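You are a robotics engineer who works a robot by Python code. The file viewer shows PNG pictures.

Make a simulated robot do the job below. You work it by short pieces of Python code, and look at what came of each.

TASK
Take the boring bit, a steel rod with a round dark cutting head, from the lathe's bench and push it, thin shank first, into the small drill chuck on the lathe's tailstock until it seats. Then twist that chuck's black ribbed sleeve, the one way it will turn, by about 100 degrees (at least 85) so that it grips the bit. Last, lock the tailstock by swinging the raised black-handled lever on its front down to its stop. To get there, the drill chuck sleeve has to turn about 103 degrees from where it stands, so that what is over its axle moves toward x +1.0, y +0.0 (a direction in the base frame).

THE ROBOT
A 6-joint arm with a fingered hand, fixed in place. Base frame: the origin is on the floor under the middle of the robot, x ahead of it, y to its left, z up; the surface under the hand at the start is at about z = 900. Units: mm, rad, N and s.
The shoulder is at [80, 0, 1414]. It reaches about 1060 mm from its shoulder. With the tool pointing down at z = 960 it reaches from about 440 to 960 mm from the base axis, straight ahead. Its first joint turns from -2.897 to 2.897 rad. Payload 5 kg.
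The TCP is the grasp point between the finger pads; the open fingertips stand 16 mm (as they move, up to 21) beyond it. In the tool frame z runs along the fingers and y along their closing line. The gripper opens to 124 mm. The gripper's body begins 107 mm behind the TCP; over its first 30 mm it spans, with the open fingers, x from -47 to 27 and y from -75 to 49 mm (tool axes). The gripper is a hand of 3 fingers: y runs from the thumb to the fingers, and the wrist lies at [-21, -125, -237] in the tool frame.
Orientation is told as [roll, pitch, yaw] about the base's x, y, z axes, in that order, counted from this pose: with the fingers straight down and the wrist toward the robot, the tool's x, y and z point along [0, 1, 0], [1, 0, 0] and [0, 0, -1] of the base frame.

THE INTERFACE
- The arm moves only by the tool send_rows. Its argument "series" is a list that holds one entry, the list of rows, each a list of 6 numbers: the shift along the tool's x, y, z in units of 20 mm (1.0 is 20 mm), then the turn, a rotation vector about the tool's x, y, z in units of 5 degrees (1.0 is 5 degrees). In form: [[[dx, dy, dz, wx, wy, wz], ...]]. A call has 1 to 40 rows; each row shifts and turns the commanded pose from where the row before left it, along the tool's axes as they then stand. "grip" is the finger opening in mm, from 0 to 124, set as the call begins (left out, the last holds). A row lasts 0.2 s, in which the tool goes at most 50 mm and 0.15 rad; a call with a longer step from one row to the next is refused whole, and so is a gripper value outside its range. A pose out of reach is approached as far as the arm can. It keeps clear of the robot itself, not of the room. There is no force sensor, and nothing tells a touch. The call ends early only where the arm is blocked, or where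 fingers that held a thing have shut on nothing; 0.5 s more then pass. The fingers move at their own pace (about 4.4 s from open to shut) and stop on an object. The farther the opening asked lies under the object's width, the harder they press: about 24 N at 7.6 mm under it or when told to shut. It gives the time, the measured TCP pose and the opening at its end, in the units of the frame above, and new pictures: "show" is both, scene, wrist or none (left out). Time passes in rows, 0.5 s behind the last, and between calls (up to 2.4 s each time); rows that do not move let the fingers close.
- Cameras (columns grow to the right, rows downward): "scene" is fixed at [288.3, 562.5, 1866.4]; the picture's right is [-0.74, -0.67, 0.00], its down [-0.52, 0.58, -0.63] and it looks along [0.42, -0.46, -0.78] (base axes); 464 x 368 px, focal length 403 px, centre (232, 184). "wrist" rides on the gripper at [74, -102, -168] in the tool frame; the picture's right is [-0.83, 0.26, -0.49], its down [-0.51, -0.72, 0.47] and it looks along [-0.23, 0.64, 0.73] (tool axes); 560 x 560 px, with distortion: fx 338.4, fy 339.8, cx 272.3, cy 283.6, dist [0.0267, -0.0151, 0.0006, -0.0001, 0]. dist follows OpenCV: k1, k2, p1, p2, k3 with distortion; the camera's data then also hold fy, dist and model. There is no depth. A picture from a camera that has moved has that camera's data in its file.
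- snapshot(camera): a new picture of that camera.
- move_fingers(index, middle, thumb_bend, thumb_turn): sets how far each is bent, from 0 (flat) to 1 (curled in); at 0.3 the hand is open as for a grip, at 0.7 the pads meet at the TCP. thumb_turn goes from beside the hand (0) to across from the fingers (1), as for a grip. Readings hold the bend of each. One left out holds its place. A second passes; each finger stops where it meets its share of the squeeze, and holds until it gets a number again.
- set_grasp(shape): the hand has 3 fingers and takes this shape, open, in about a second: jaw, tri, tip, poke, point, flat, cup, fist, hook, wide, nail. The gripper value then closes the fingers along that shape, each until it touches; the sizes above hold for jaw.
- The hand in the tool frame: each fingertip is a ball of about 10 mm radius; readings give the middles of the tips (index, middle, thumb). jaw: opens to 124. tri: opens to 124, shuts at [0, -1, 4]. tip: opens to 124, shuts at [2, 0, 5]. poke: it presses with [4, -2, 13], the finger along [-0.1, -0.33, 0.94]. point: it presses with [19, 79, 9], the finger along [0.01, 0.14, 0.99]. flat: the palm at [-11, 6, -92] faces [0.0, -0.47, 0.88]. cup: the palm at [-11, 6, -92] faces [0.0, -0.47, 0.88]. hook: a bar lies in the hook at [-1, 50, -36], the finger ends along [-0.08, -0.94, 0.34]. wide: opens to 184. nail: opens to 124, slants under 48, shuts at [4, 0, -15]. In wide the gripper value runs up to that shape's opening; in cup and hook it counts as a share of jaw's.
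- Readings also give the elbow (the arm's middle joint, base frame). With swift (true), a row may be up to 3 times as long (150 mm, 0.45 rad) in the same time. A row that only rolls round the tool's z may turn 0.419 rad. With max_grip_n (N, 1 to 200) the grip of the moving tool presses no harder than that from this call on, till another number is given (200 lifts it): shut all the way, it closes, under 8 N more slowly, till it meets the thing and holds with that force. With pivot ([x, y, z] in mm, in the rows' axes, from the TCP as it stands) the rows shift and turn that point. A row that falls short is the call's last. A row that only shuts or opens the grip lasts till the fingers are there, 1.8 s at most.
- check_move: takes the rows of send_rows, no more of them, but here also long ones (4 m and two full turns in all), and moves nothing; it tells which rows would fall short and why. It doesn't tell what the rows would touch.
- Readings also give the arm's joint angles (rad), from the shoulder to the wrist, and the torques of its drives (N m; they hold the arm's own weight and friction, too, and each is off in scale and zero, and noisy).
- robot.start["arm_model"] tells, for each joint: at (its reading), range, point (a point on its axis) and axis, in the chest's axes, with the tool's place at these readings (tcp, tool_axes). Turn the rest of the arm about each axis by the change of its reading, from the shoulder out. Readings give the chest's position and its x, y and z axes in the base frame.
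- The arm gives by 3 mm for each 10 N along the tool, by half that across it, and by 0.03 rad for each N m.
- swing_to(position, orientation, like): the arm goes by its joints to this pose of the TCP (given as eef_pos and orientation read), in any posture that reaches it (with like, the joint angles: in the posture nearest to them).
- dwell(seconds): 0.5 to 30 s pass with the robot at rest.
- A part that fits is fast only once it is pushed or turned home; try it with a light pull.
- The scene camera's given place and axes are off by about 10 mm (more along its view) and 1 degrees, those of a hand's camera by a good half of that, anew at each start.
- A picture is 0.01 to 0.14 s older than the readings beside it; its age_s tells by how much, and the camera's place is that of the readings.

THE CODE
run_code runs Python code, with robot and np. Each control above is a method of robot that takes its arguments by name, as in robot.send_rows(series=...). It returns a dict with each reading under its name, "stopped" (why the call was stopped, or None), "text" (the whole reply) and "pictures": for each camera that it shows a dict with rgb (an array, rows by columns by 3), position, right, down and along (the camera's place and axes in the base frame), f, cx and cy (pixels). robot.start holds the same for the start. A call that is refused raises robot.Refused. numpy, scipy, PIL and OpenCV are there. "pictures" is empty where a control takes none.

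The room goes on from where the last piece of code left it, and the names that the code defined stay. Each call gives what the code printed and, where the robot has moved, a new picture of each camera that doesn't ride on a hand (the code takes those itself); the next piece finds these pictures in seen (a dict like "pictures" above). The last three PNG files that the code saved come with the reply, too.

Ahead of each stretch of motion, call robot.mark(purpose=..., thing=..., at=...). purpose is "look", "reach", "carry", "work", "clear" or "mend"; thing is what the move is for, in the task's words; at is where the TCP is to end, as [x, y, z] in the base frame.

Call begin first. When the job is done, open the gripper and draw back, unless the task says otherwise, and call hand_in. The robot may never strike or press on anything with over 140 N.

Request:
begin()

```text
The code runs in /workdir/runs/start0.
clock: 0.0
eef_pos: [762.2, -165.9, 1288.4]
orientation: [-0.001, 0.0, 0.0]
gripper_width: 123.7
shape: jaw
bend: [0.3, 0.3, 0.3, 0.97]
fingertips: [[8.5, 71.2, 3.8], [-15.7, 72.4, 4.1], [-0.3, -71.6, 2.3]]
joint angles: [0.323, 1.007, 0.0, 1.614, 0.211, -1.993, -0.175]
joint torques: [1.17, 33.07, -0.05, 4.67, 0.4, 1.32, 0.21]
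elbow: [433.4, -118.8, 1224.9]
chest position: [0.8, -0.4, 1413.8]
chest axes: [[1.0, 0.0, 0.0], [0.0, 1.0, 0.0], [0.0, 0.0, 1.0]]
at 0 s; pictures: scene
```

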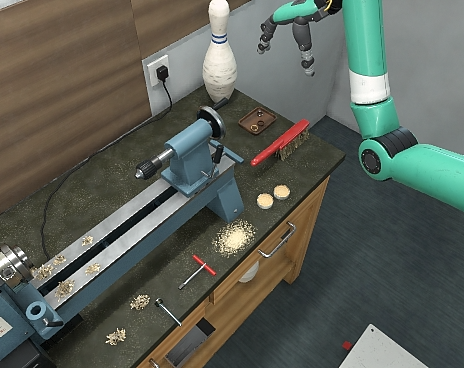

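```python
import numpy as np, cv2
from PIL import Image
print({k:(v if k not in('pictures',) else list(v.keys())) for k,v in robot.start.items()})
s=robot.snapshot(camera='scene'); w=robot.snapshot(camera='wrist')
print(s.keys())
sp=s['pictures']['scene']; wp=w['pictures']['wrist']
print({k:v for k,v in sp.items() if k!='rgb'}); print({k:v for k,v in wp.items() if k!='rgb'})
Image.fromarray(sp['rgb']).resize((464*3,368*3),Image.LANCZOS).save('s0.png')
Image.fromarray(wp['rgb']).resize((1120,1120),Image.LANCZOS).save('w0.png')
```

```text
{'stopped': None, 'text': 'clock: 0.0\neef_pos: [762.2, -165.9, 1288.4]\norientation: [-0.001, 0.0, 0.0]\ngripper_width: 123.7\nshape: jaw\nbend: [0.3, 0.3, 0.3, 0.97]\nfingertips: [[8.5, 71.2, 3.8], [-15.7, 72.4, 4.1], [-0.3, -71.6, 2.3]]\njoint angles: [0.323, 1.007, 0.0, 1.614, 0.211, -1.993, -0.175]\njoint torques: [1.17, 33.07, -0.05, 4.67, 0.4, 1.32, 0.21]\nelbow: [433.4, -118.8, 1224.9]\nchest position: [0.8, -0.4, 1413.8]\nchest axes: [[1.0, 0.0, 0.0], [0.0, 1.0, 0.0], [0.0, 0.0, 1.0]]', 'clock': 0.0, 'eef_pos': [762.2, -165.9, 1288.4], 'orientation': [-0.001, 0.0, 0.0], 'gripper_width': 123.7, 'shape': 'jaw', 'bend': [0.3, 0.3, 0.3, 0.97], 'fingertips': [[8.5, 71.2, 3.8], [-15.7, 72.4, 4.1], [-0.3, -71.6, 2.3]], 'joint angles': [0.323, 1.007, 0.0, 1.614, 0.211, -1.993, -0.175], 'joint torques': [1.17, 33.07, -0.05, 4.67, 0.4, 1.32, 0.21], 'elbow': [433.4, -118.8, 1224.9], 'chest position': [0.8, -0.4, 1413.8], 'chest axes': [[1.0, 0.0, 0.0], [0.0, 1.0, 0.0], [0.0, 0.0, 1.0]], 'pictures': ['scene', 'wrist'], 'arm_model': {'at': [0.32358, 1.00671, 0.0, 1.6153, 0.21136, -1.99317, -0.17401], 'range': [[-2.86234, 2.86234], [-1.15192, 2.16421], [0.0, 0.0], [0.03491, 2.56563], [-2.86234, 2.86234], [-2.00713, 0.95993], [-3.00197, 3.00197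]], 'point': [[79.9, 0.0, 106.9], [79.9, 0.0, 0.2], [179.7, -33.4, -66.4], [432.5, -118.2, -188.2], [520.6, -147.8, -105.6], [638.4, -187.3, 111.6], [680.5, -187.3, 55.7]], 'axis': [[0.0, 0.0, -1.0], [-0.318, -0.9481, 0.0], [0.0, 0.0, 0.0], [-0.318, -0.9481, 0.0], [0.4707, -0.1579, 0.868], [-0.1383, -0.9849, -0.1042], [0.6019, 0.0, -0.7986]], 'slides': [False, False, False, False, False, False, False], 'tcp': [763.2, -165.9, -125.9], 'tool_axes': [[0.0, 1.0, 0.0], [1.0, 0.0, 0.0001], [0.0001, 0.0, -1.0]]}}
dict_keys(['stopped', 'text', 'taken', 'pictures'])
{'position': array([ 288.3,  562.5, 1866.4]), 'right': array([-0.7399, -0.6727,  0.    ]), 'down': array([-0.5235,  0.5758, -0.628 ]), 'along': array([ 0.4225, -0.4647, -0.7782]), 'f': 403.3, 'cx': 232.0, 'cy': 184.0, 'age_s': 0.101}
{'position': array([ 660.6,  -93.9, 1453.8]), 'right': array([ 0.262 , -0.83  ,  0.4923]), 'down': array([-0.7208, -0.5075, -0.4721]), 'along': array([ 0.6417, -0.2311, -0.7312]), 'f': 338.4, 'cx': 272.3, 'cy': 283.6, 'fy': 339.8, 'dist': array([ 0.0267, -0.0151,  0.0006, -0.0001,  0.    ]), 'model': 'radial', 'age_s': 0.043}
at 0 s; pictures: s0.png, w0.png
```

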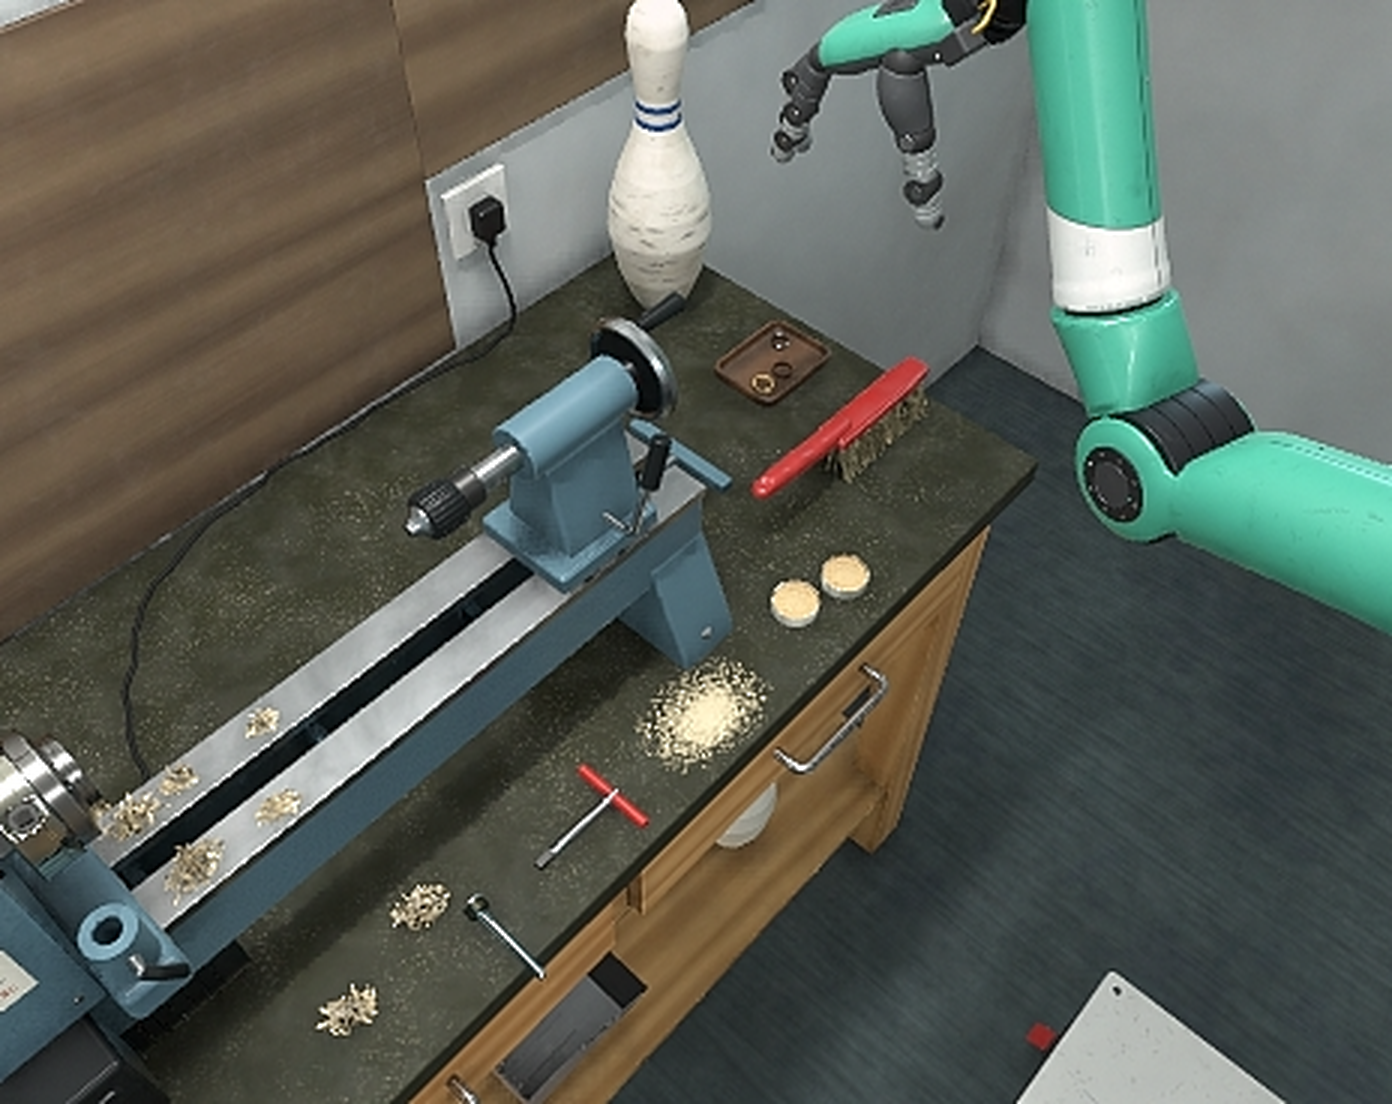

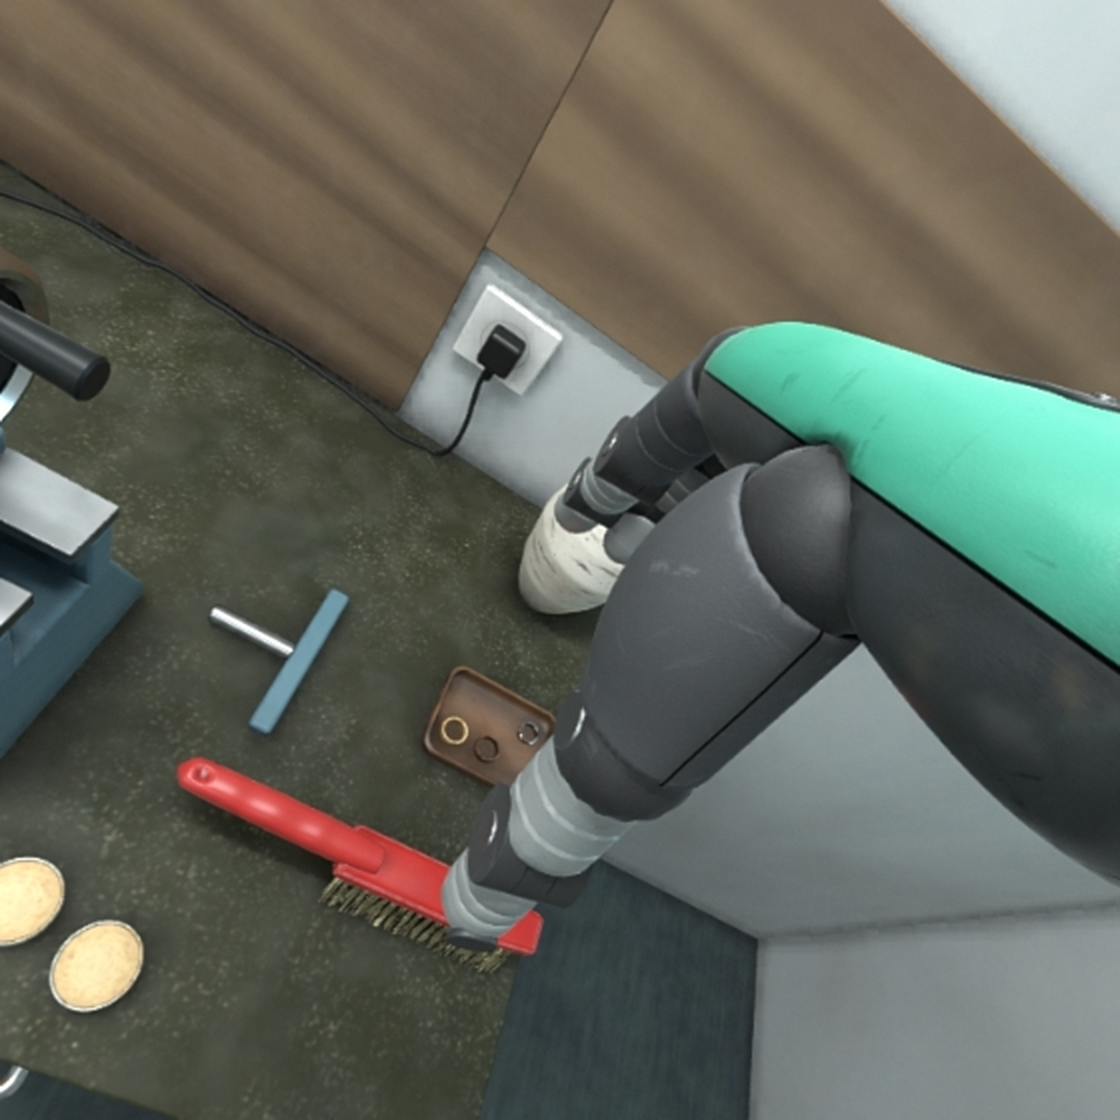

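```python
from scipy.spatial.transform import Rotation as Rot
def ray(p,u,v):
    if 'dist' in p:
        K=np.array([[p['f'],0,p['cx']],[0,p['fy'],p['cy']],[0,0,1]])
        x,y=cv2.undistortPoints(np.array([[[u,v]]],float),K,np.array(p['dist']))[0,0]
    else:
        x=(u-p['cx'])/p['f']; y=(v-p['cy'])/p['f']
    d=np.array(p['along'])+x*np.array(p['right'])+y*np.array(p['down'])
    return np.array(p['position'],float),d/np.linalg.norm(d)
def onz(p,u,v,z,ax=2):
    o,d=ray(p,u,v); return o+d*(z-o[ax])/d[ax]
def proj(p,X):
    X=np.atleast_2d(np.array(X,float))-p['position']
    c=np.c_[X@p['right'],X@p['down'],X@p['along']]
    if 'dist' in p:
        K=np.array([[p['f'],0,p['cx']],[0,p['fy'],p['cy']],[0,0,1]])
        return cv2.projectPoints(c,np.zeros(3),np.zeros(3),K,np.array(p['dist']))[0][:,0]
    return np.c_[p['cx']+p['f']*c[:,0]/c[:,2],p['cy']+p['f']*c[:,1]/c[:,2]]
def tri(obs):
    A=np.zeros((3,3));b=np.zeros(3);rs=[]
    for p,u,v in obs:
        o,d=ray(p,u,v);M=np.eye(3)-np.outer(d,d);A+=M;b+=M@o;rs.append((o,M))
    X=np.linalg.solve(A,b)
    return X,[np.linalg.norm(M@(X-o)) for o,M in rs]
def crop(p,u0,v0,u1,v1,k,name,grid=10,marks=None,img=None):
    a=(p['rgb'] if img is None else img)[v0:v1,u0:u1]
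    a=cv2.resize(a,None,fx=k,fy=k,interpolation=cv2.INTER_CUBIC).copy()
    if grid:
        for u in range((u0+grid-1)//grid*grid,u1,grid):
            x=int((u-u0+.5)*k);cv2.line(a,(x,0),(x,8),(255,255,0),1);cv2.putText(a,str(u),(x-12,20),0,.38,(255,255,0),1)
        for v in range((v0+grid-1)//grid*grid,v1,grid):
            y=int((v-v0+.5)*k);cv2.line(a,(0,y),(8,y),(255,255,0),1);cv2.putText(a,str(v),(10,y+4),0,.38,(255,255,0),1)
    if marks is not None:
        for u,v in marks:
            cv2.circle(a,(int(round((u-u0+.5)*k)),int(round((v-v0+.5)*k))),2,(255,0,255),-1)
    Image.fromarray(a).save(name)
def avg(cam,n=8):
    ps=[robot.snapshot(camera=cam)['pictures'][cam] for _ in range(n)]
    p=dict(ps[-1]);p['rgb']=np.mean([q['rgb'] for q in ps],0).round().astype(np.uint8);return p
S0=avg('scene');W0=avg('wrist',4)
print(np.abs(S0['rgb'].astype(int)-sp['rgb']).mean())
crop(S0,125,95,250,205,9,'a.png')
crop(S0,120,245,230,345,10,'b.png')
for n,(u,v) in dict(head=(158,301.5),tip=(180.5,324.5),edge1=(345,154),edge2=(133,366),key=(180,288)).items(): print(n,onz(S0,u,v,905))
```

```text
0.6172050693403298
head [694.14060771 388.94611911 905.        ]
tip [610.96642856 390.65598641 905.        ]
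edge1 [ 622.3058396  -352.28005467  905.        ]
edge2 [621.45975536 526.5256262  905.        ]
key [679.86087028 327.83002059 905.        ]
at 0 s; pictures: a.png, b.png
```

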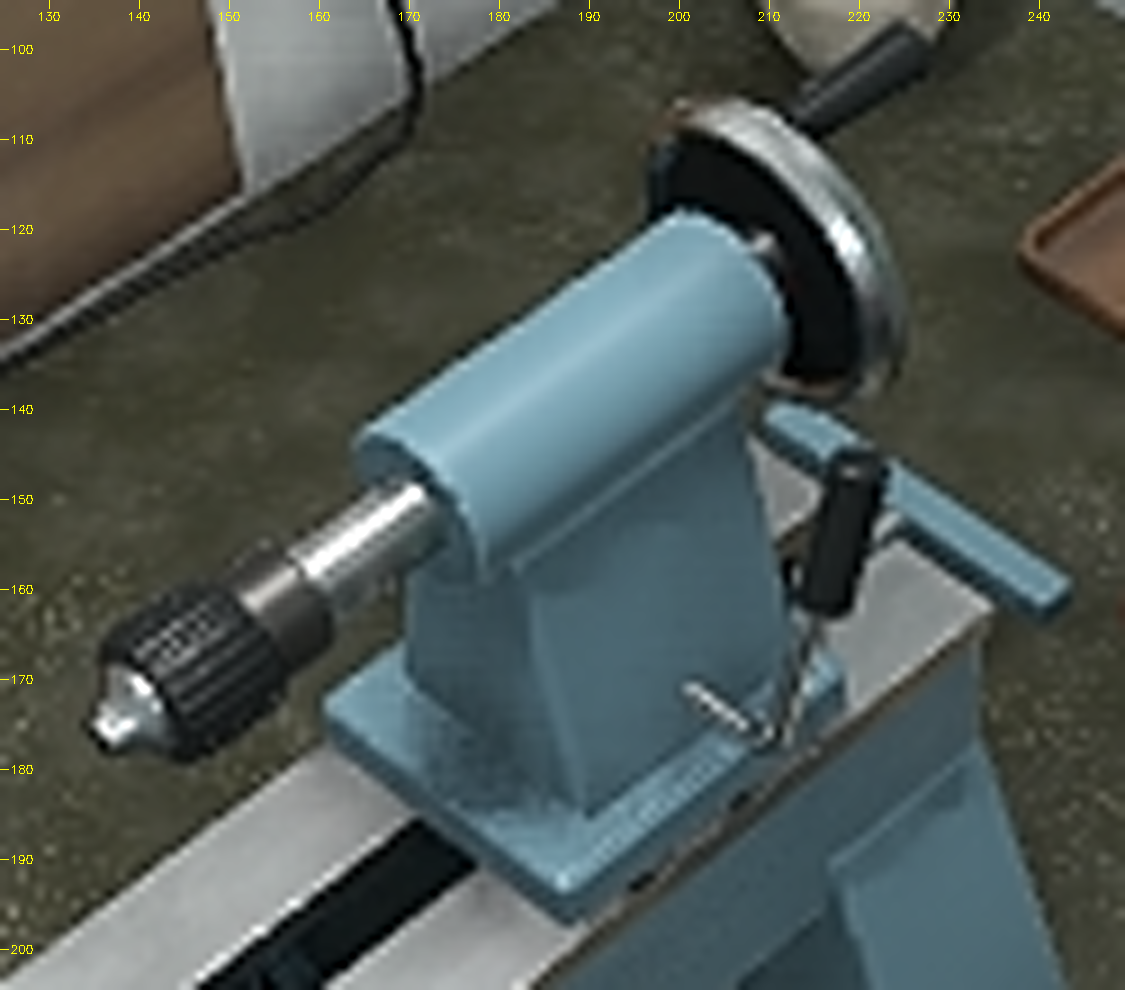

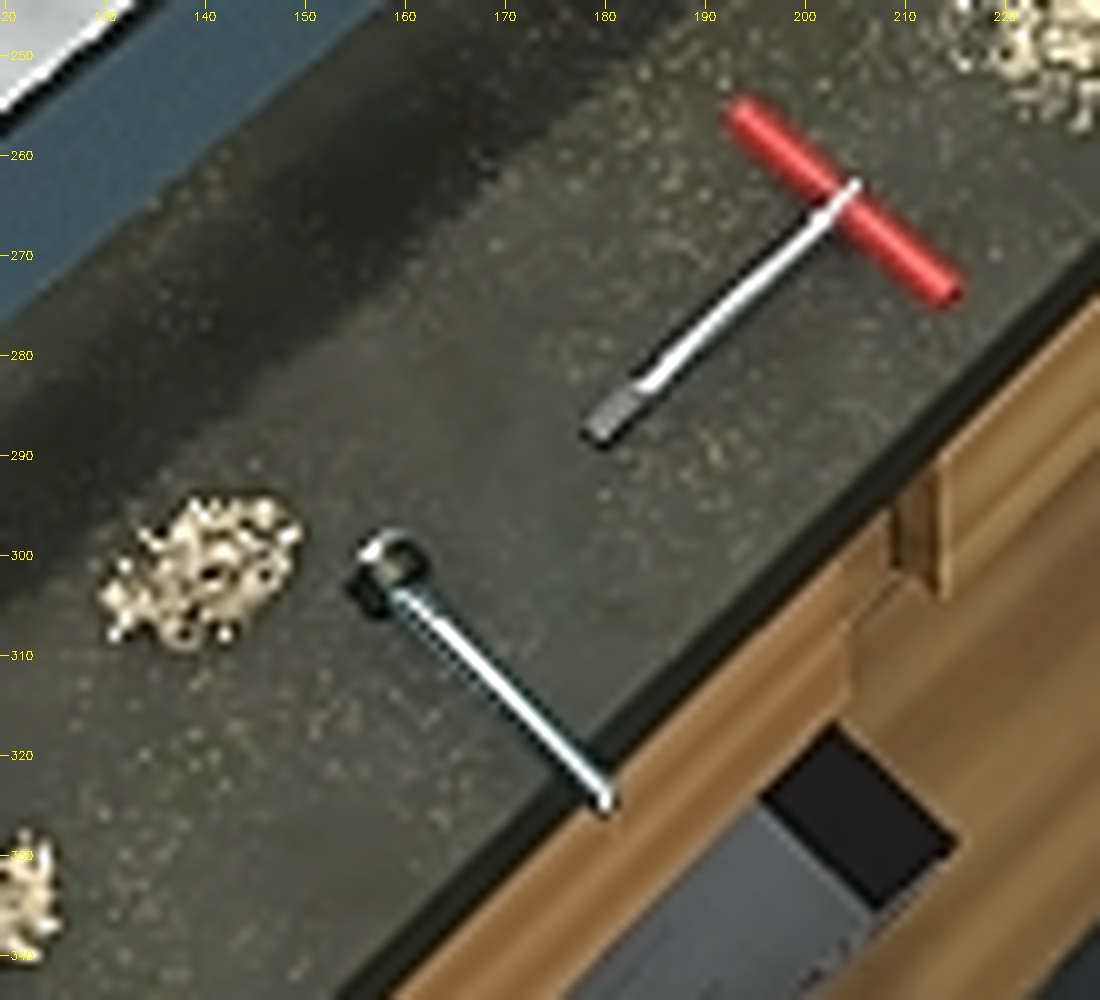

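```python
crop(S0,195,90,320,215,9,'a.png')
crop(W0,0,120,300,520,3,'b.png',grid=20)
crop(S0,245,0,345,90,10,'c.png')
pairs=dict(cookie1=((265,200),(10,450)),cookie2=((281.5,191),(48,482.5)),ring=((254,127.5),(226.5,365)),hole=((253.7,162),(99.5,386)),bedc=((234.5,162),(0,0)),hand=((226,100),(45.5,188.5)),restend=((242,160),(130,362)),plug=((162.5,72),(251,175)))
for k,(a,b) in pairs.items():
    if b!=(0,0): print(k,*tri([(S0,*a),(W0,*b)]))
```

```text
cookie1 [696.97504446 -29.72104698 908.22648958] [np.float64(1.708660478865546), np.float64(1.7086604788655153)]
cookie2 [680.76097876 -87.07995081 911.00704725] [np.float64(2.0846807372184397), np.float64(2.084680737218388)]
ring [ 913.38719062 -234.71327114  921.06692628] [np.float64(1.1208753232723758), np.float64(1.1208753232726625)]
hole [785.41274882 -78.26704528 970.44532373] [np.float64(1.7649997248147784), np.float64(1.7649997248149458)]
hand [ 810.63416523    9.95989095 1244.27255454] [np.float64(0.7455953577050661), np.float64(0.7455953577050832)]
restend [845.32902172 -94.70189634 921.95918721] [np.float64(1.9198693655914916), np.float64(1.9198693655914323)]
plug [1200.09161837 -105.13550975 1071.226564  ] [np.float64(2.6738854110663226), np.float64(2.673885411066368)]
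at 0 s; pictures: a.png, b.png, c.png
```

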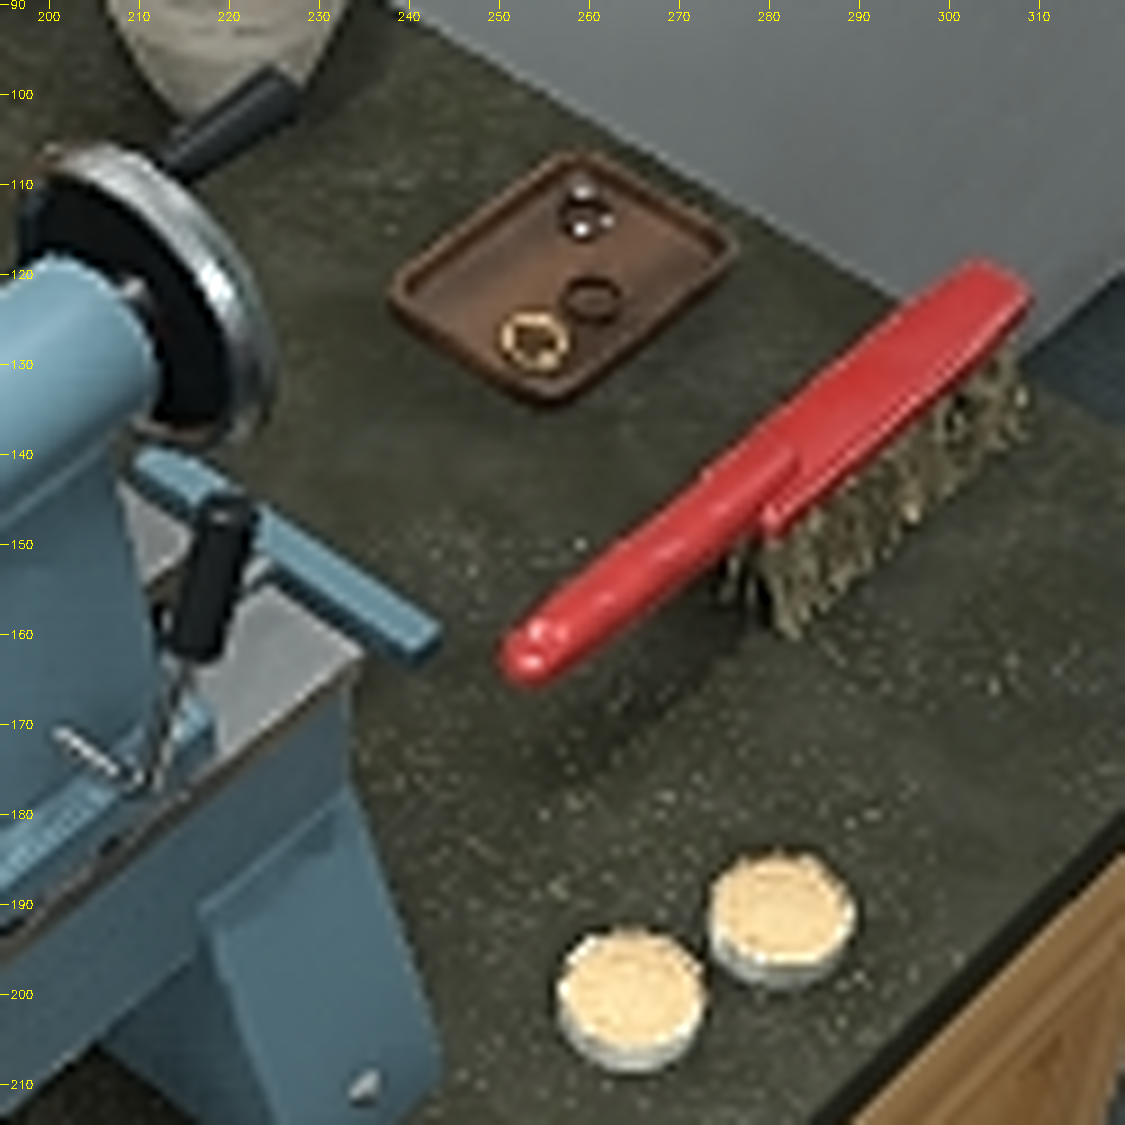

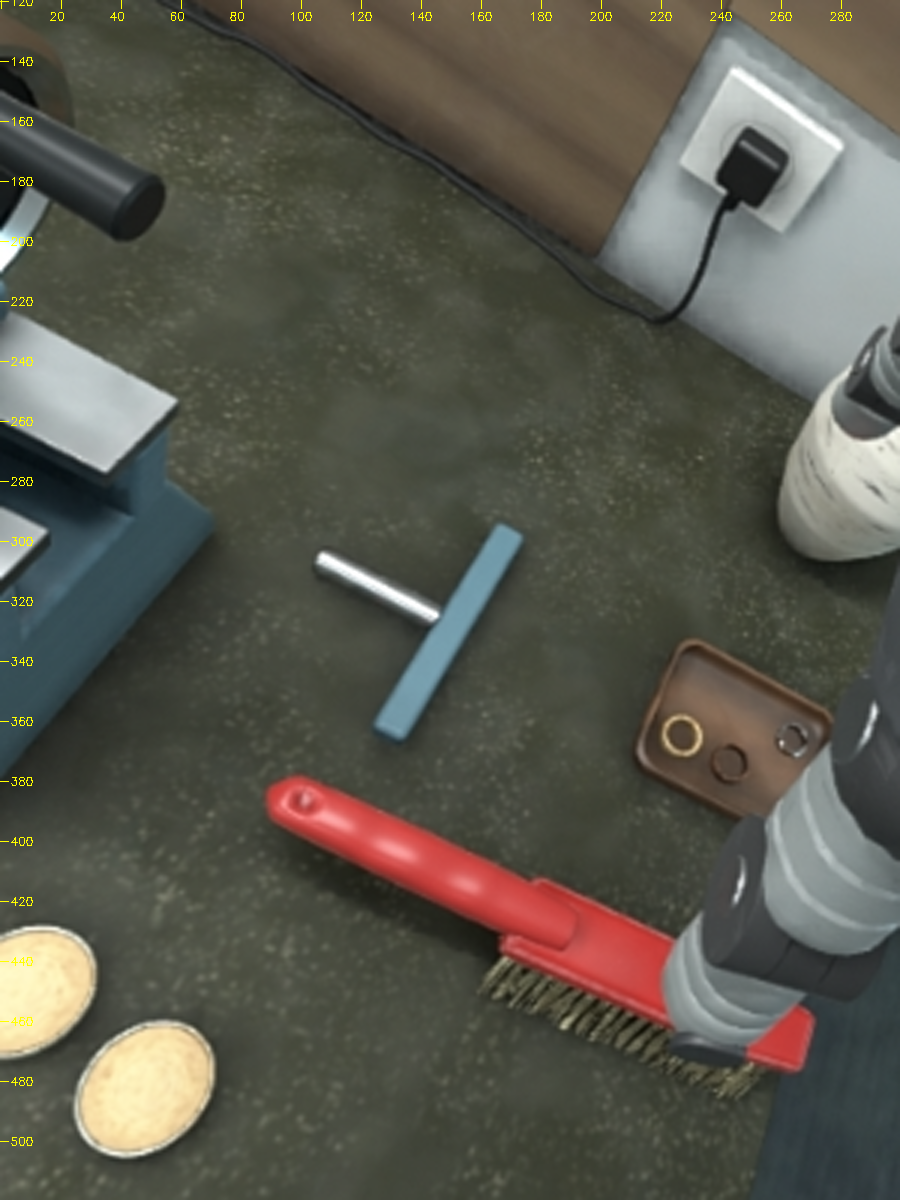

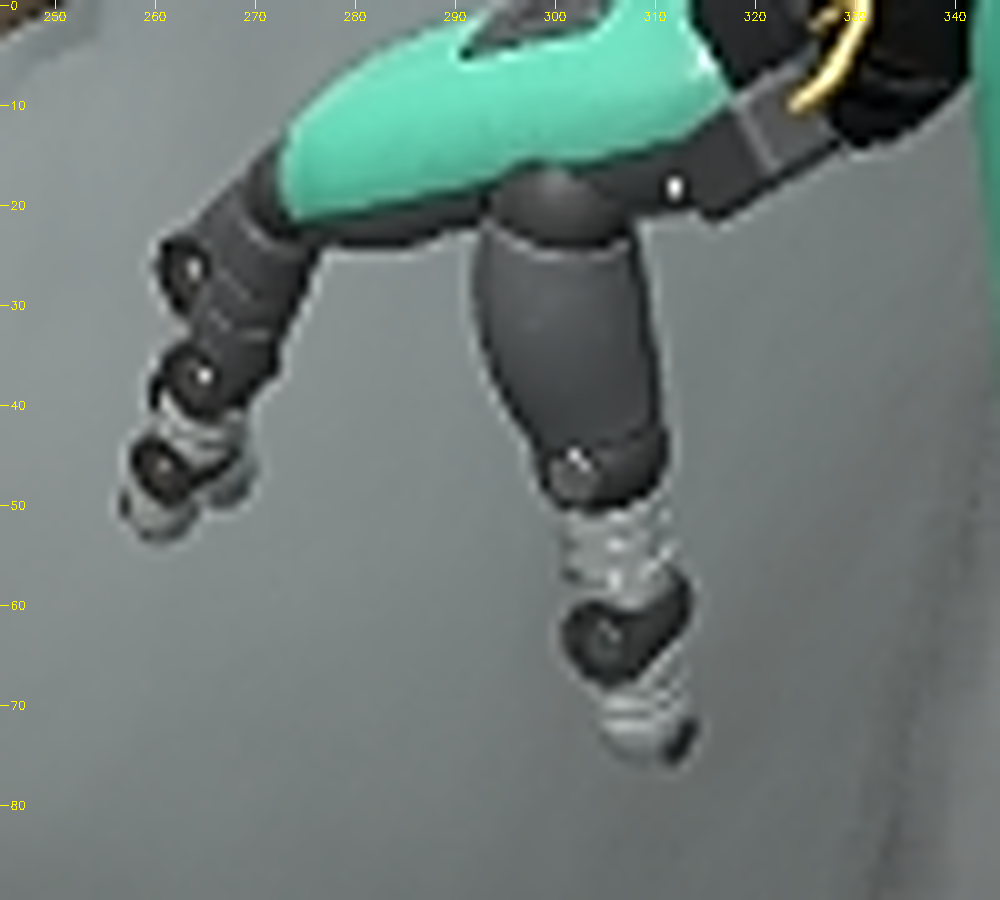

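```python
from scipy.optimize import least_squares
AM=robot.start['arm_model'];CH=np.array([0,0,1414.])
R0=np.array([[0,1,0],[1,0,0],[0,0,-1.]]).T
def Rof(o): return Rot.from_euler('xyz',o).as_matrix()@R0
def oof(R): return Rot.from_matrix(R@R0.T).as_euler('xyz')
def rv(ax,deg): return Rot.from_rotvec(np.array(ax,float)/np.linalg.norm(ax)*np.radians(deg)).as_matrix()
X_,Y_,Z_=np.eye(3)
def fk(q,pts=False):
    R=np.eye(3);t=np.zeros(3);P=[]
    for i in range(7):
        a=np.array(AM['axis'][i]);p=np.array(AM['point'][i]);P.append(R@p+t+CH)
        if np.linalg.norm(a)==0: continue
        Ri=Rot.from_rotvec(a/np.linalg.norm(a)*(q[i]-AM['at'][i])).as_matrix()
        t=t+R@(p-Ri@p);R=R@Ri
    out=(R@np.array(AM['tcp'])+t+CH,R@np.array(AM['tool_axes']).T)
    return out+(np.array(P),) if pts else out
IDX=[0,1,3,4,5,6];RG=np.array(AM['range'])
def ik(p,R,q0):
    def f(x):
        q=np.zeros(7);q[IDX]=x;a,B=fk(q)
        return np.r_[a-p,200*Rot.from_matrix(B@R.T).as_rotvec()]
    r=least_squares(f,np.clip(np.array(q0)[IDX],RG[IDX,0]+1e-4,RG[IDX,1]-1e-4),bounds=(RG[IDX,0],RG[IDX,1]),max_nfev=60)
    q=np.zeros(7);q[IDX]=r.x;return q,np.linalg.norm(r.fun)
def ikall(p,R,n=14):
    rs=np.random.RandomState(0);out=[];best=1e9
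    for i in range(n):
        q0=rs.uniform(RG[:,0],RG[:,1]);q0[0]=-np.arctan2(p[1],p[0]);q0[1]=.8;q0[3]=1.
        q,e=ik(np.array(p,float),R,q0);best=min(best,e)
        if e<.5 and not any(np.abs(q-o).max()<.02 for o in out): out.append(q)
    return out,best
np.set_printoptions(precision=2,suppress=True,linewidth=160)
st=robot.start;P=np.array(st['eef_pos']);R=Rof(st['orientation'])
print(proj(S0,[P+R@np.array(t) for t in st['fingertips']]), proj(W0,[P+R@np.array(t) for t in st['fingertips']]))
for z in (1040,1060,1080): print(z,'bed',onz(W0,58,253.5,z),onz(W0,35,277,z),onz(W0,15.5,297.5,z),'scene',onz(S0,234.7,162,z))
for x in (800,815,830): print(x,'nose',onz(S0,136.5,175.5,x,0),'sleeve',onz(S0,146.5,168.5,x,0),'quill',onz(S0,171,152,x,0),'wheel',onz(S0,211,123,x,0))
for yaw in (-90,90):
  for tx,ty in ((0,0),(15,0),(30,0),(-15,0),(0,-10),(0,-20)):
    R=rv(X_,tx)@rv(Y_,ty)@rv(Z_,yaw)@R0
    print(yaw,tx,ty,R[:,2],ikall([670,390,912],R,8))
```

```text
[[264.09  51.43]
 [269.74  47.33]
 [312.87  72.37]] [[292.23 266.64]
 [318.54 282.41]
 [240.68 487.31]]
1040 bed [ 884.6    44.83 1040.  ] [ 844.87   44.3  1040.  ] [ 814.32   43.49 1040.  ] scene [ 783.85    6.4  1040.  ]
1060 bed [ 873.77   38.13 1060.  ] [ 835.97   37.62 1060.  ] [ 806.89   36.85 1060.  ] scene [ 771.86   19.86 1060.  ]
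1080 bed [ 862.94   31.42 1080.  ] [ 827.06   30.94 1080.  ] [ 799.46   30.21 1080.  ] scene [ 759.86   33.32 1080.  ]
800 nose [ 800.    295.58 1223.38] sleeve [ 800.    268.69 1222.75] quill [ 800.    199.45 1219.28] wheel [ 800.     73.01 1219.24]
815 nose [ 815.    287.75 1204.53] sleeve [ 815.    260.07 1203.88] quill [ 815.    188.8  1200.31] wheel [ 815.     58.66 1200.27]
830 nose [ 830.    279.93 1185.68] sleeve [ 830.    251.46 1185.01] quill [ 830.    178.16 1181.34] wheel [ 830.     44.31 1181.3 ]
-90 0 0 [ 0.  0. -1.] ([], np.float64(14.595836839923217))
-90 15 0 [ 0.    0.26 -0.97] ([array([-0.67,  0.92,  0.  ,  0.69, -0.31, -1.85,  2.19])], np.float64(3.5208122352902286e-13))
-90 30 0 [ 0.    0.5  -0.87] ([array([-0.59,  0.76,  0.  ,  1.02, -0.11, -1.85,  2.13])], np.float64(2.3127863337240835e-13))
-90 -15 0 [ 0.   -0.26 -0.97] ([], np.float64(44.99734338629349))
-90 0 -10 [ 0.17  0.   -0.98] ([array([-0.77,  1.07,  0.  ,  0.31, -0.56, -1.74,  2.41])], np.float64(2.7858418377045644e-13))
-90 0 -20 [ 0.34  0.   -0.94] ([array([-0.81,  0.87,  0.  ,  0.67, -0.68, -1.8 ,  2.43])], np.float64(2.300339251094498e-13))
90 0 0 [ 0.  0. -1.] ([array([-0.41,  0.7 ,  0.  ,  1.05,  0.59, -1.48, -1.13])], np.float64(1.7403212902859272e-13))
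90 15 0 [ 0.    0.26 -0.97] ([array([-0.33,  0.63,  0.  ,  1.07,  0.86, -1.4 , -1.26])], np.float64(3.626322642164807e-13))
90 30 0 [ 0.    0.5  -0.87] ([array([-0.26,  0.59,  0.  ,  0.99,  1.16, -1.33, -1.46])], np.float64(4.3304905732319195e-14))
90 -15 0 [ 0.   -0.26 -0.97] ([array([-0.5 ,  0.8 ,  0.  ,  0.93,  0.34, -1.54, -1.05])], np.float64(2.658060020399287e-13))
90 0 -10 [ 0.17  0.   -0.98] ([array([-0.44,  0.59,  0.  ,  1.25,  0.52, -1.41, -1.16])], np.float64(1.2091227798851736e-13))
90 0 -20 [ 0.34  0.   -0.94] ([array([-0.46,  0.49,  0.  ,  1.4 ,  0.44, -1.31, -1.21])], np.float64(3.907485158603289e-13))
at 0 s; pictures: none, as the robot has not moved
```

```python
def RA(psi): return rv(Y_,psi-90)@R0
def RB(psi): return rv(Y_,psi-90)@rv(Z_,180)@R0
for nm,F,ps in (('A',RA,range(-30,121,15)),('B',RB,range(-75,76,15))):
  for y in (260,350):
    for psi in ps:
        o,e=ikall([817,y,1200],F(psi),10);print(nm,y,psi,[x for x in o],round(e,1))
```

```text
A 260 -30 [] 23.0
A 260 -15 [array([-0.42,  0.47,  0.  ,  1.09, -2.84, -0.98,  2.63])] 0.0
A 260 0 [array([-0.45,  0.36,  0.  ,  1.41,  0.66,  0.6 , -0.85]), array([-0.45,  0.36,  0.  ,  1.41, -2.48, -0.6 ,  2.29])] 0.0
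A 260 15 [array([-0.47,  0.34,  0.  ,  1.62, -1.64, -0.43,  1.46]), array([-0.47,  0.34,  0.  ,  1.62,  1.5 ,  0.43, -1.68])] 0.0
A 260 30 [array([-0.47,  0.39,  0.  ,  1.75, -0.88, -0.63,  0.71]), array([-0.47,  0.39,  0.  ,  1.75,  2.26,  0.63, -2.43])] 0.0
A 260 45 [array([-0.46,  0.5 ,  0.  ,  1.79, -0.57, -0.95,  0.42])] 0.0
A 260 60 [array([-0.44,  0.64,  0.  ,  1.74, -0.42, -1.27,  0.31])] 0.0
A 260 75 [array([-0.41,  0.8 ,  0.  ,  1.6 , -0.32, -1.53,  0.27])] 0.0
A 260 90 [array([-0.37,  0.97,  0.  ,  1.37, -0.22, -1.72,  0.27])] 0.0
A 260 105 [array([-0.34,  1.15,  0.  ,  1.03, -0.13, -1.82,  0.28])] 0.0
A 260 120 [array([-0.31,  1.52,  0.  ,  0.26, -0.04, -1.66,  0.3 ])] 0.0
A 350 -30 [] 20.0
A 350 -15 [array([-0.55,  0.61,  0.  ,  0.85, -2.78, -1.12,  2.53])] 0.0
A 350 0 [array([-0.58,  0.48,  0.  ,  1.22,  0.71,  0.73, -0.95]), array([-0.58,  0.48,  0.  ,  1.22, -2.43, -0.73,  2.19])] 0.0
A 350 15 [array([-0.6 ,  0.45,  0.  ,  1.45, -1.77, -0.57,  1.55]), array([-0.6 ,  0.45,  0.  ,  1.45,  1.37,  0.57, -1.59])] 0.0
A 350 30 [array([-0.61,  0.49,  0.  ,  1.58, -1.1 , -0.69,  0.91]), array([-0.61,  0.49,  0.  ,  1.58,  2.04,  0.69, -2.23])] 0.0
A 350 45 [array([-0.6 ,  0.59,  0.  ,  1.62, -0.75, -0.96,  0.58])] 0.0
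A 350 60 [array([-0.57,  0.72,  0.  ,  1.57, -0.55, -1.24,  0.44])] 0.0
A 350 75 [array([-0.53,  0.88,  0.  ,  1.42, -0.41, -1.48,  0.39])] 0.0
A 350 90 [array([-0.49,  1.05,  0.  ,  1.18, -0.29, -1.64,  0.38])] 0.0
A 350 105 [array([-0.45,  1.27,  0.  ,  0.78, -0.17, -1.7 ,  0.4 ])] 0.0
A 350 120 [] 18.8
B 260 -75 [array([-0.47,  0.59,  0.  ,  0.85, -2.67, -0.91, -0.61]), array([-0.47,  0.59,  0.  ,  0.85,  0.47,  0.91,  2.54])] 0.0
B 260 -60 [array([-0.5 ,  0.44,  0.  ,  1.24, -2.16, -0.57, -1.11]), array([-0.5 ,  0.44,  0.  ,  1.24,  0.98,  0.57,  2.03])] 0.0
B 260 -45 [array([-0.53,  0.39,  0.  ,  1.49, -1.32, -0.54, -1.94]), array([-0.53,  0.39,  0.  ,  1.49,  1.82,  0.54,  1.2 ])] 0.0
B 260 -30 [array([-0.54,  0.42,  0.  ,  1.65, -0.79, -0.81, -2.46]), array([-0.54,  0.42,  0.  ,  1.65,  2.35,  0.81,  0.68])] 0.0
B 260 -15 [array([-0.53,  0.5 ,  0.  ,  1.71, -0.54, -1.15, -2.68])] 0.0
B 260 0 [array([-0.51,  0.63,  0.  ,  1.69, -0.4 , -1.47, -2.77])] 0.0
B 260 15 [array([-0.48,  0.79,  0.  ,  1.57, -0.29, -1.75, -2.8 ])] 0.0
B 260 30 [array([-0.44,  0.95,  0.  ,  1.37, -0.18, -1.95, -2.8 ])] 0.0
B 260 45 [] 14.4
B 260 60 [array([-0.37,  1.43,  0.  ,  0.45,  0.05, -1.99, -2.75])] 0.0
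B 260 75 [] 35.6
B 350 -75 [array([-0.59,  0.85,  0.  ,  0.37, -2.64, -1.16, -0.6 ])] 0.0
B 350 -60 [array([-0.63,  0.59,  0.  ,  1.  , -2.18, -0.72, -1.1 ]), array([-0.63,  0.59,  0.  ,  1.  ,  0.96,  0.72,  2.04])] 0.0
B 350 -45 [array([-0.66,  0.52,  0.  ,  1.29, -1.49, -0.65, -1.77]), array([-0.66,  0.52,  0.  ,  1.29,  1.65,  0.65,  1.37])] 0.0
B 350 -30 [array([-0.67,  0.53,  0.  ,  1.45, -0.97, -0.85, -2.28]), array([-0.67,  0.53,  0.  ,  1.45,  2.17,  0.85,  0.86])] 0.0
B 350 -15 [array([-0.66,  0.61,  0.  ,  1.52, -0.68, -1.14, -2.53])] 0.0
B 350 0 [array([-0.64,  0.73,  0.  ,  1.5 , -0.5 , -1.43, -2.64])] 0.0
B 350 15 [array([-0.6 ,  0.88,  0.  ,  1.37, -0.36, -1.68, -2.68])] 0.0
B 350 30 [array([-0.56,  1.05,  0.  ,  1.15, -0.22, -1.85, -2.68])] 0.0
B 350 45 [array([-0.51,  1.27,  0.  ,  0.77, -0.07, -1.91, -2.66])] 0.0
B 350 60 [] 18.2
B 350 75 [] 56.0
at 0 s; pictures: none, as the robot has not moved
```

```python
from scipy.spatial.transform import Slerp, RotationSpline
from scipy.interpolate import CubicSpline, PchipInterpolator
a=onz(S0,201,171,780,0);b=onz(S0,210.5,177.3,a[2]);c=onz(S0,220,146.5,b[0],0);print(a,b,c,np.linalg.norm(c-b))
P=np.array(st['eef_pos']);R=Rof(st['orientation'])
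CAMt=R.T@(W0['position']-P);CAMR=R.T@np.c_[W0['right'],W0['down'],W0['along']];print(CAMt,CAMR.T.round(4).tolist())
def wcam(P,R):
    p=dict(W0);p['position']=np.array(P)+R@CAMt;M=R@CAMR;p['right'],p['down'],p['along']=M.T;return p
for P_,yaw in (((665,40,1300),10),((640,200,1230),22),((650,370,1020),85)):
    R_=rv(Z_,yaw)@R0
    print(P_,proj(wcam(P_,R_),[[817,287,1200],[817,190,1200],b,c,[694,389,910],[611,390,905]]).tolist(),ik(np.array(P_,float),R_,AM['at']))
cmd=[np.array([763.0,-165.9,1288.2]),R0.copy()]
def plan(wps,v=36.,w=0.11,ease=True):
    Ps=np.array([cmd[0]]+[np.array(p,float) for p,_ in wps]);Rs=Rot.from_matrix([cmd[1]]+[r for _,r in wps])
    d=[max(np.linalg.norm(Ps[i+1]-Ps[i])/v,(Rs[i].inv()*Rs[i+1]).magnitude()/w,1e-3) for i in range(len(wps))]
    T=np.r_[0,np.cumsum(d)]
    fp=PchipInterpolator(T,Ps);fr=Slerp(T,Rs)
    n=max(1,int(np.ceil(T[-1]-1e-6)))
    sp_=np.ones(n)
    if ease and n>=3: sp_=np.r_[.3,.7,np.ones(n-2),.7,.3]
    ts=np.minimum(np.cumsum(sp_)/sp_.sum()*T[-1],T[-1])
    return [(fp(t),fr(t).as_matrix()) for t in ts]
def rows_of(poses):
    p,R=cmd;rows=[]
    for p2,R2 in poses:
        rows.append([float(x) for x in np.r_[R.T@(p2-p)/20,np.degrees(Rot.from_matrix(R.T@R2).as_rotvec())/5]]);p,R=p2,R2
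    return rows
LOG=[]
def run(poses,**k):
    global last
    r=robot.send_rows(series=[rows_of(poses)],**k);last=r
    cmd[0],cmd[1]=np.array(poses[-1][0]),poses[-1][1]
    LOG.append((cmd[0].copy(),cmd[1].copy(),r))
    print('stopped',r['stopped'],'t',r['clock'],'pos',r['eef_pos'],'err',np.array(r['eef_pos'])-cmd[0],'rot err deg',np.degrees(Rot.from_matrix(Rof(r['orientation'])@cmd[1].T).as_rotvec()),'w',r['gripper_width'])
    print(' tips',r['fingertips'],'bend',r['bend'],'\n q',r['joint angles'],'tau',r['joint torques'])
    return r
def trace(poses,q=None):
    q=np.array(last['joint angles'] if q is None else q)
    for p,R in poses:
        q,e=ik(p,R,q);J=fk(q,True)[2];print(p.round(0),q,round(e,1),'elbow',J[3].round(0),'wrist',J[5].round(0))
last=st
V={}
def shot(name,n=4):
    w=avg('wrist',n);s=avg('scene',6)
    V[name]=dict(w=w,s=s,P=np.array(last['eef_pos']),R=Rof(last['orientation']),cP=cmd[0].copy(),cR=cmd[1].copy(),tips=np.array(last['fingertips']),q=np.array(last['joint angles']))
    Image.fromarray(w['rgb']).resize((1120,1120),Image.LANCZOS).save('w_%s.png'%name);return w,s
V['0']=dict(w=W0,s=S0,P=P,R=R,cP=cmd[0].copy(),cR=R0.copy(),tips=np.array(st['fingertips']),q=np.array(st['joint angles']))
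ps=plan([((665,40,1295),rv(Y_,-8)@rv(Z_,12)@R0)]);trace(ps)
print(robot.check_move(series=[rows_of(ps)])['text'])
```

```text
[ 780.    134.9  1115.39] [ 748.67  133.66 1115.39] [ 748.67   97.43 1194.5 ] 87.0098604806106
[  71.83 -101.6  -165.47] [[-0.8305, 0.262, -0.4915], [-0.507, -0.7208, 0.4726], [-0.2304, 0.6417, 0.7314]]
(665, 40, 1300) [[102.54648730037076, 126.70686956272763], [179.19170874494898, 189.55318573362166], [162.0750043590201, 299.7363748494046], [213.0947835759084, 287.07465224501874], [-53.601200089504744, 276.2259949936991], [-123.60494210016492, 319.458579050385]] (array([ 0.05,  0.74,  0.  ,  2.15,  0.23, -2.01, -0.03]), np.float64(57.611183660302366))
(640, 200, 1230) [[301.3733850042587, 192.0753588924552], [365.6382037794866, 262.2035222650633], [322.7800632745913, 371.5875777401231], [404.5537438562426, 377.13887049968076], [94.87070287636686, 302.88020704011933], [32.67260193944864, 338.7086839977427]] (array([-0.28,  0.66,  0.  ,  2.11,  0.09, -2.01, -0.04]), np.float64(28.949420634067067))
(650, 370, 1020) [[-879.79340795236, -205.6409186152677], [-228339459.99356216, -190521122.62968248], [-2071613.4386128243, -5023726.976829903], [1249.8800560372254, 1963.2347924864134], [263.3380498829454, 392.61232506590505], [176.8965036093014, 358.47166139263135]] (array([-0.4 ,  0.67,  0.  ,  1.41,  0.57, -1.71, -0.9 ]), np.float64(2.330040526416339e-13))
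[ 759. -157. 1288.] [ 0.31  1.    0.    1.65  0.21 -2.01 -0.17] 0.0 elbow [ 432. -114. 1222.] wrist [ 633. -179. 1525.]
[ 749. -136. 1289.] [ 0.29  0.96  0.    1.72  0.22 -2.01 -0.16] 5.6 elbow [ 427. -105. 1208.] wrist [ 618. -162. 1520.]
[ 735. -107. 1290.] [ 0.26  0.91  0.    1.82  0.24 -2.01 -0.14] 12.9 elbow [ 419.  -91. 1190.] wrist [ 597. -138. 1511.]
[ 721.  -78. 1291.] [ 0.23  0.86  0.    1.91  0.24 -2.01 -0.13] 18.9 elbow [ 412.  -76. 1174.] wrist [ 576. -114. 1503.]
[ 707.  -48. 1292.] [ 0.19  0.82  0.    2.    0.25 -2.01 -0.11] 23.6 elbow [ 404.  -61. 1160.] wrist [ 556.  -90. 1496.]
[ 693.  -19. 1293.] [ 0.14  0.78  0.    2.08  0.24 -2.01 -0.1 ] 27.5 elbow [ 397.  -45. 1147.] wrist [ 537.  -66. 1490.]
[ 679.   11. 1294.] [ 0.09  0.75  0.    2.15  0.23 -2.01 -0.09] 30.5 elbow [ 390.  -29. 1137.] wrist [ 518.  -41. 1484.]
[ 669.   31. 1295.] [ 0.06  0.73  0.    2.19  0.22 -2.01 -0.08] 32.1 elbow [ 384.  -17. 1130.] wrist [ 506.  -24. 1480.]
[ 665.   40. 1295.] [ 0.04  0.72  0.    2.21  0.21 -2.01 -0.08] 32.7 elbow [ 382.  -12. 1127.] wrist [ 500.  -17. 1478.]
would fall short: row 2, 3, 4, 5, 6, 7, 8 (row 2: joint 5 at its end (1 is at the shoulder); short by 13.0 mm and 0.017 rad; no clear posture reaches the last pose from here; it does with the tool turned by [0.209, -0.14, 0.035] rad about the base axes)
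fingertips at the last pose, as now bent (base frame): [[733.0, 64.0, 1300.0], [739.0, 39.0, 1300.0], [596.0, 25.0, 1283.0]]
at 0 s; pictures: scene
```

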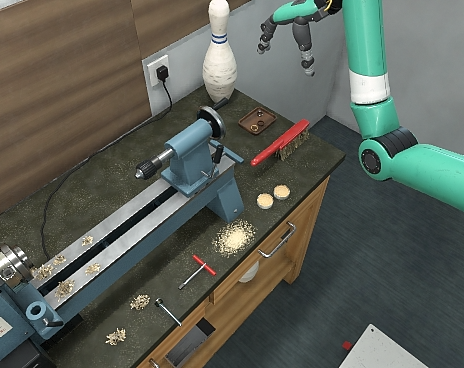

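```python
FE=[[817,287,1200],[817,190,1200],b,c,[694,389,910],[611,390,905]]
W1=((660,40,1245),rv(Y_,-20)@rv(Z_,14)@R0)
W2=((635,215,1150),rv(Y_,-14)@rv(Z_,32)@R0)
W3=((655,375,1000),rv(Y_,-7)@rv(Z_,88)@R0)
for P_,R_ in (W1,W2,W3):
    print(P_,proj(wcam(P_,R_),FE).round(0).tolist(),wcam(P_,R_)['position'])
ps=plan([W1]);trace(ps)
print(robot.check_move(series=[rows_of(ps)])['text'])
ps2=plan([W1,W2,W3]);trace(ps2[8::2])
```

```text
(660, 40, 1245) [[109.0, 131.0], [182.0, 197.0], [149.0, 313.0], [221.0, 286.0], [-153.0, 294.0], [-263.0, 335.0]] [ 494.44   85.12 1360.83]
(635, 215, 1150) [[365.0, 199.0], [427.0, 278.0], [371.0, 398.0], [486.0, 402.0], [93.0, 298.0], [10.0, 321.0]] [ 474.43  222.08 1280.5 ]
(655, 375, 1000) [[-2780.0, -1207.0], [-496873351076.0, -444208513737.0], [-160185469251.0, -400682313392.0], [546.0, 753.0], [255.0, 389.0], [167.0, 343.0]] [ 560.06  275.97 1155.06]
[ 759. -157. 1286.] [ 0.31  0.99  0.    1.66  0.22 -2.   -0.17] 0.0 elbow [ 430. -114. 1218.] wrist [ 631. -179. 1522.]
[ 748. -136. 1282.] [ 0.29  0.94  0.    1.75  0.22 -2.   -0.16] 0.0 elbow [ 423. -104. 1201.] wrist [ 613. -161. 1513.]
[ 734. -107. 1276.] [ 0.26  0.87  0.    1.86  0.23 -2.   -0.16] 0.0 elbow [ 412.  -88. 1178.] wrist [ 588. -135. 1500.]
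[ 719.  -78. 1270.] [ 0.22  0.81  0.    1.97  0.23 -2.   -0.15] 0.0 elbow [ 400.  -72. 1157.] wrist [ 563. -109. 1487.]
[ 704.  -48. 1264.] [ 0.18  0.75  0.    2.07  0.23 -1.98 -0.15] 0.0 elbow [ 386.  -56. 1137.] wrist [ 539.  -84. 1473.]
[ 689.  -19. 1257.] [ 0.14  0.69  0.    2.16  0.22 -1.96 -0.15] 0.0 elbow [ 371.  -40. 1118.] wrist [ 515.  -60. 1458.]
[ 675.   11. 1251.] [ 0.08  0.62  0.    2.24  0.2  -1.93 -0.15] 0.0 elbow [ 354.  -23. 1101.] wrist [ 492.  -35. 1444.]
[ 664.   31. 1247.] [ 0.05  0.58  0.    2.29  0.19 -1.9  -0.15] 0.0 elbow [ 340.  -12. 1089.] wrist [ 477.  -18. 1433.]
[ 660.   40. 1245.] [ 0.03  0.56  0.    2.31  0.18 -1.89 -0.16] 0.0 elbow [ 334.   -7. 1084.] wrist [ 470.  -11. 1429.]
every row is in reach
fingertips at the last pose, as now bent (base frame): [[724.0, 66.0, 1263.0], [731.0, 42.0, 1265.0], [595.0, 22.0, 1219.0]]
[ 652.   77. 1231.] [-0.05  0.54  0.    2.31  0.16 -1.89 -0.17] 0.0 elbow [ 326.   12. 1078.] wrist [ 470.   18. 1419.]
[ 641.  142. 1197.] [-0.18  0.49  0.    2.29  0.11 -1.85 -0.19] 0.0 elbow [ 305.   41. 1066.] wrist [ 472.   71. 1394.]
[ 635.  200. 1161.] [-0.29  0.45  0.    2.22  0.09 -1.79 -0.22] 0.0 elbow [ 286.   61. 1057.] wrist [ 481.  118. 1366.]
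[ 635.  245. 1128.] [-0.33  0.44  0.    2.12  0.17 -1.73 -0.32] 0.0 elbow [ 280.   69. 1055.] wrist [ 502.  146. 1340.]
[ 636.  286. 1096.] [-0.36  0.45  0.    2.    0.28 -1.69 -0.46] 0.0 elbow [ 282.   77. 1058.] wrist [ 530.  171. 1315.]
[ 639.  322. 1064.] [-0.39  0.48  0.    1.85  0.37 -1.66 -0.62] 0.0 elbow [ 291.   86. 1065.] wrist [ 564.  197. 1290.]
[ 645.  352. 1032.] [-0.41  0.54  0.    1.66  0.46 -1.64 -0.8 ] 0.0 elbow [ 307.   97. 1078.] wrist [ 601.  224. 1264.]
[ 653.  372. 1005.] [-0.42  0.6   0.    1.48  0.52 -1.63 -0.98] 0.0 elbow [ 325.  108. 1095.] wrist [ 636.  246. 1242.]
at 0 s; pictures: scene
```

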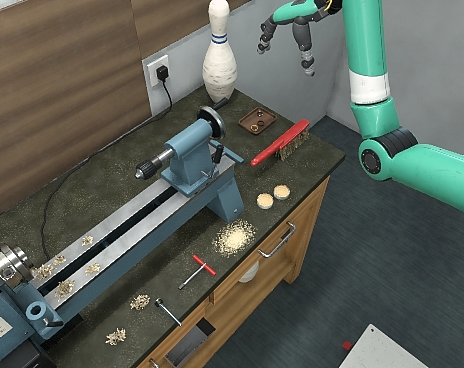

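```python
robot.mark(purpose='reach',thing='boring bit',at=[660,388,915])
W1=((648,40,1235),rv(Y_,-22)@rv(Z_,15)@R0)
ps=plan([W1]);print(robot.check_move(series=[rows_of(ps)])['text'])
run(ps,grip=44)
w,s=shot('1')
print({k:v for k,v in w.items() if k!='rgb'})
print(V['1']['R'].T@(w['position']-V['1']['P']),cmd[1].T@(w['position']-cmd[0]))
```

```text
every row is in reach
fingertips at the last pose, as now bent (base frame): [[711.0, 67.0, 1255.0], [718.0, 43.0, 1257.0], [585.0, 21.0, 1206.0]]
stopped None t 2.3 pos [647.1, 40.1, 1234.2] err [-0.9  0.1 -0.8] rot err deg [-0.23  0.07 -0.21] w 44.1
 tips [[7.7, 31.1, 4.3], [-14.8, 32.3, 4.9], [-0.5, -32.1, 3.4]] bend [0.56, 0.56, 0.56, 1.0] 
 q [0.033, 0.499, 0.0, 2.368, 0.185, -1.854, -0.176] tau [1.23, 23.1, 0.19, 3.02, 0.33, 1.75, 0.42]
{'position': array([ 476.2,   84.5, 1344.3]), 'right': array([ 0.25, -0.73,  0.63]), 'down': array([-0.35, -0.68, -0.65]), 'along': array([ 0.9 , -0.06, -0.43]), 'f': 338.4, 'cx': 272.3, 'cy': 283.6, 'fy': 339.8, 'dist': array([ 0.03, -0.02,  0.  , -0.  ,  0.  ]), 'model': 'radial', 'age_s': 0.034}
[  72.26 -102.27 -166.19] [  73.61 -102.8  -165.7 ]
at 2 s; pictures: scene, w_1.png
```

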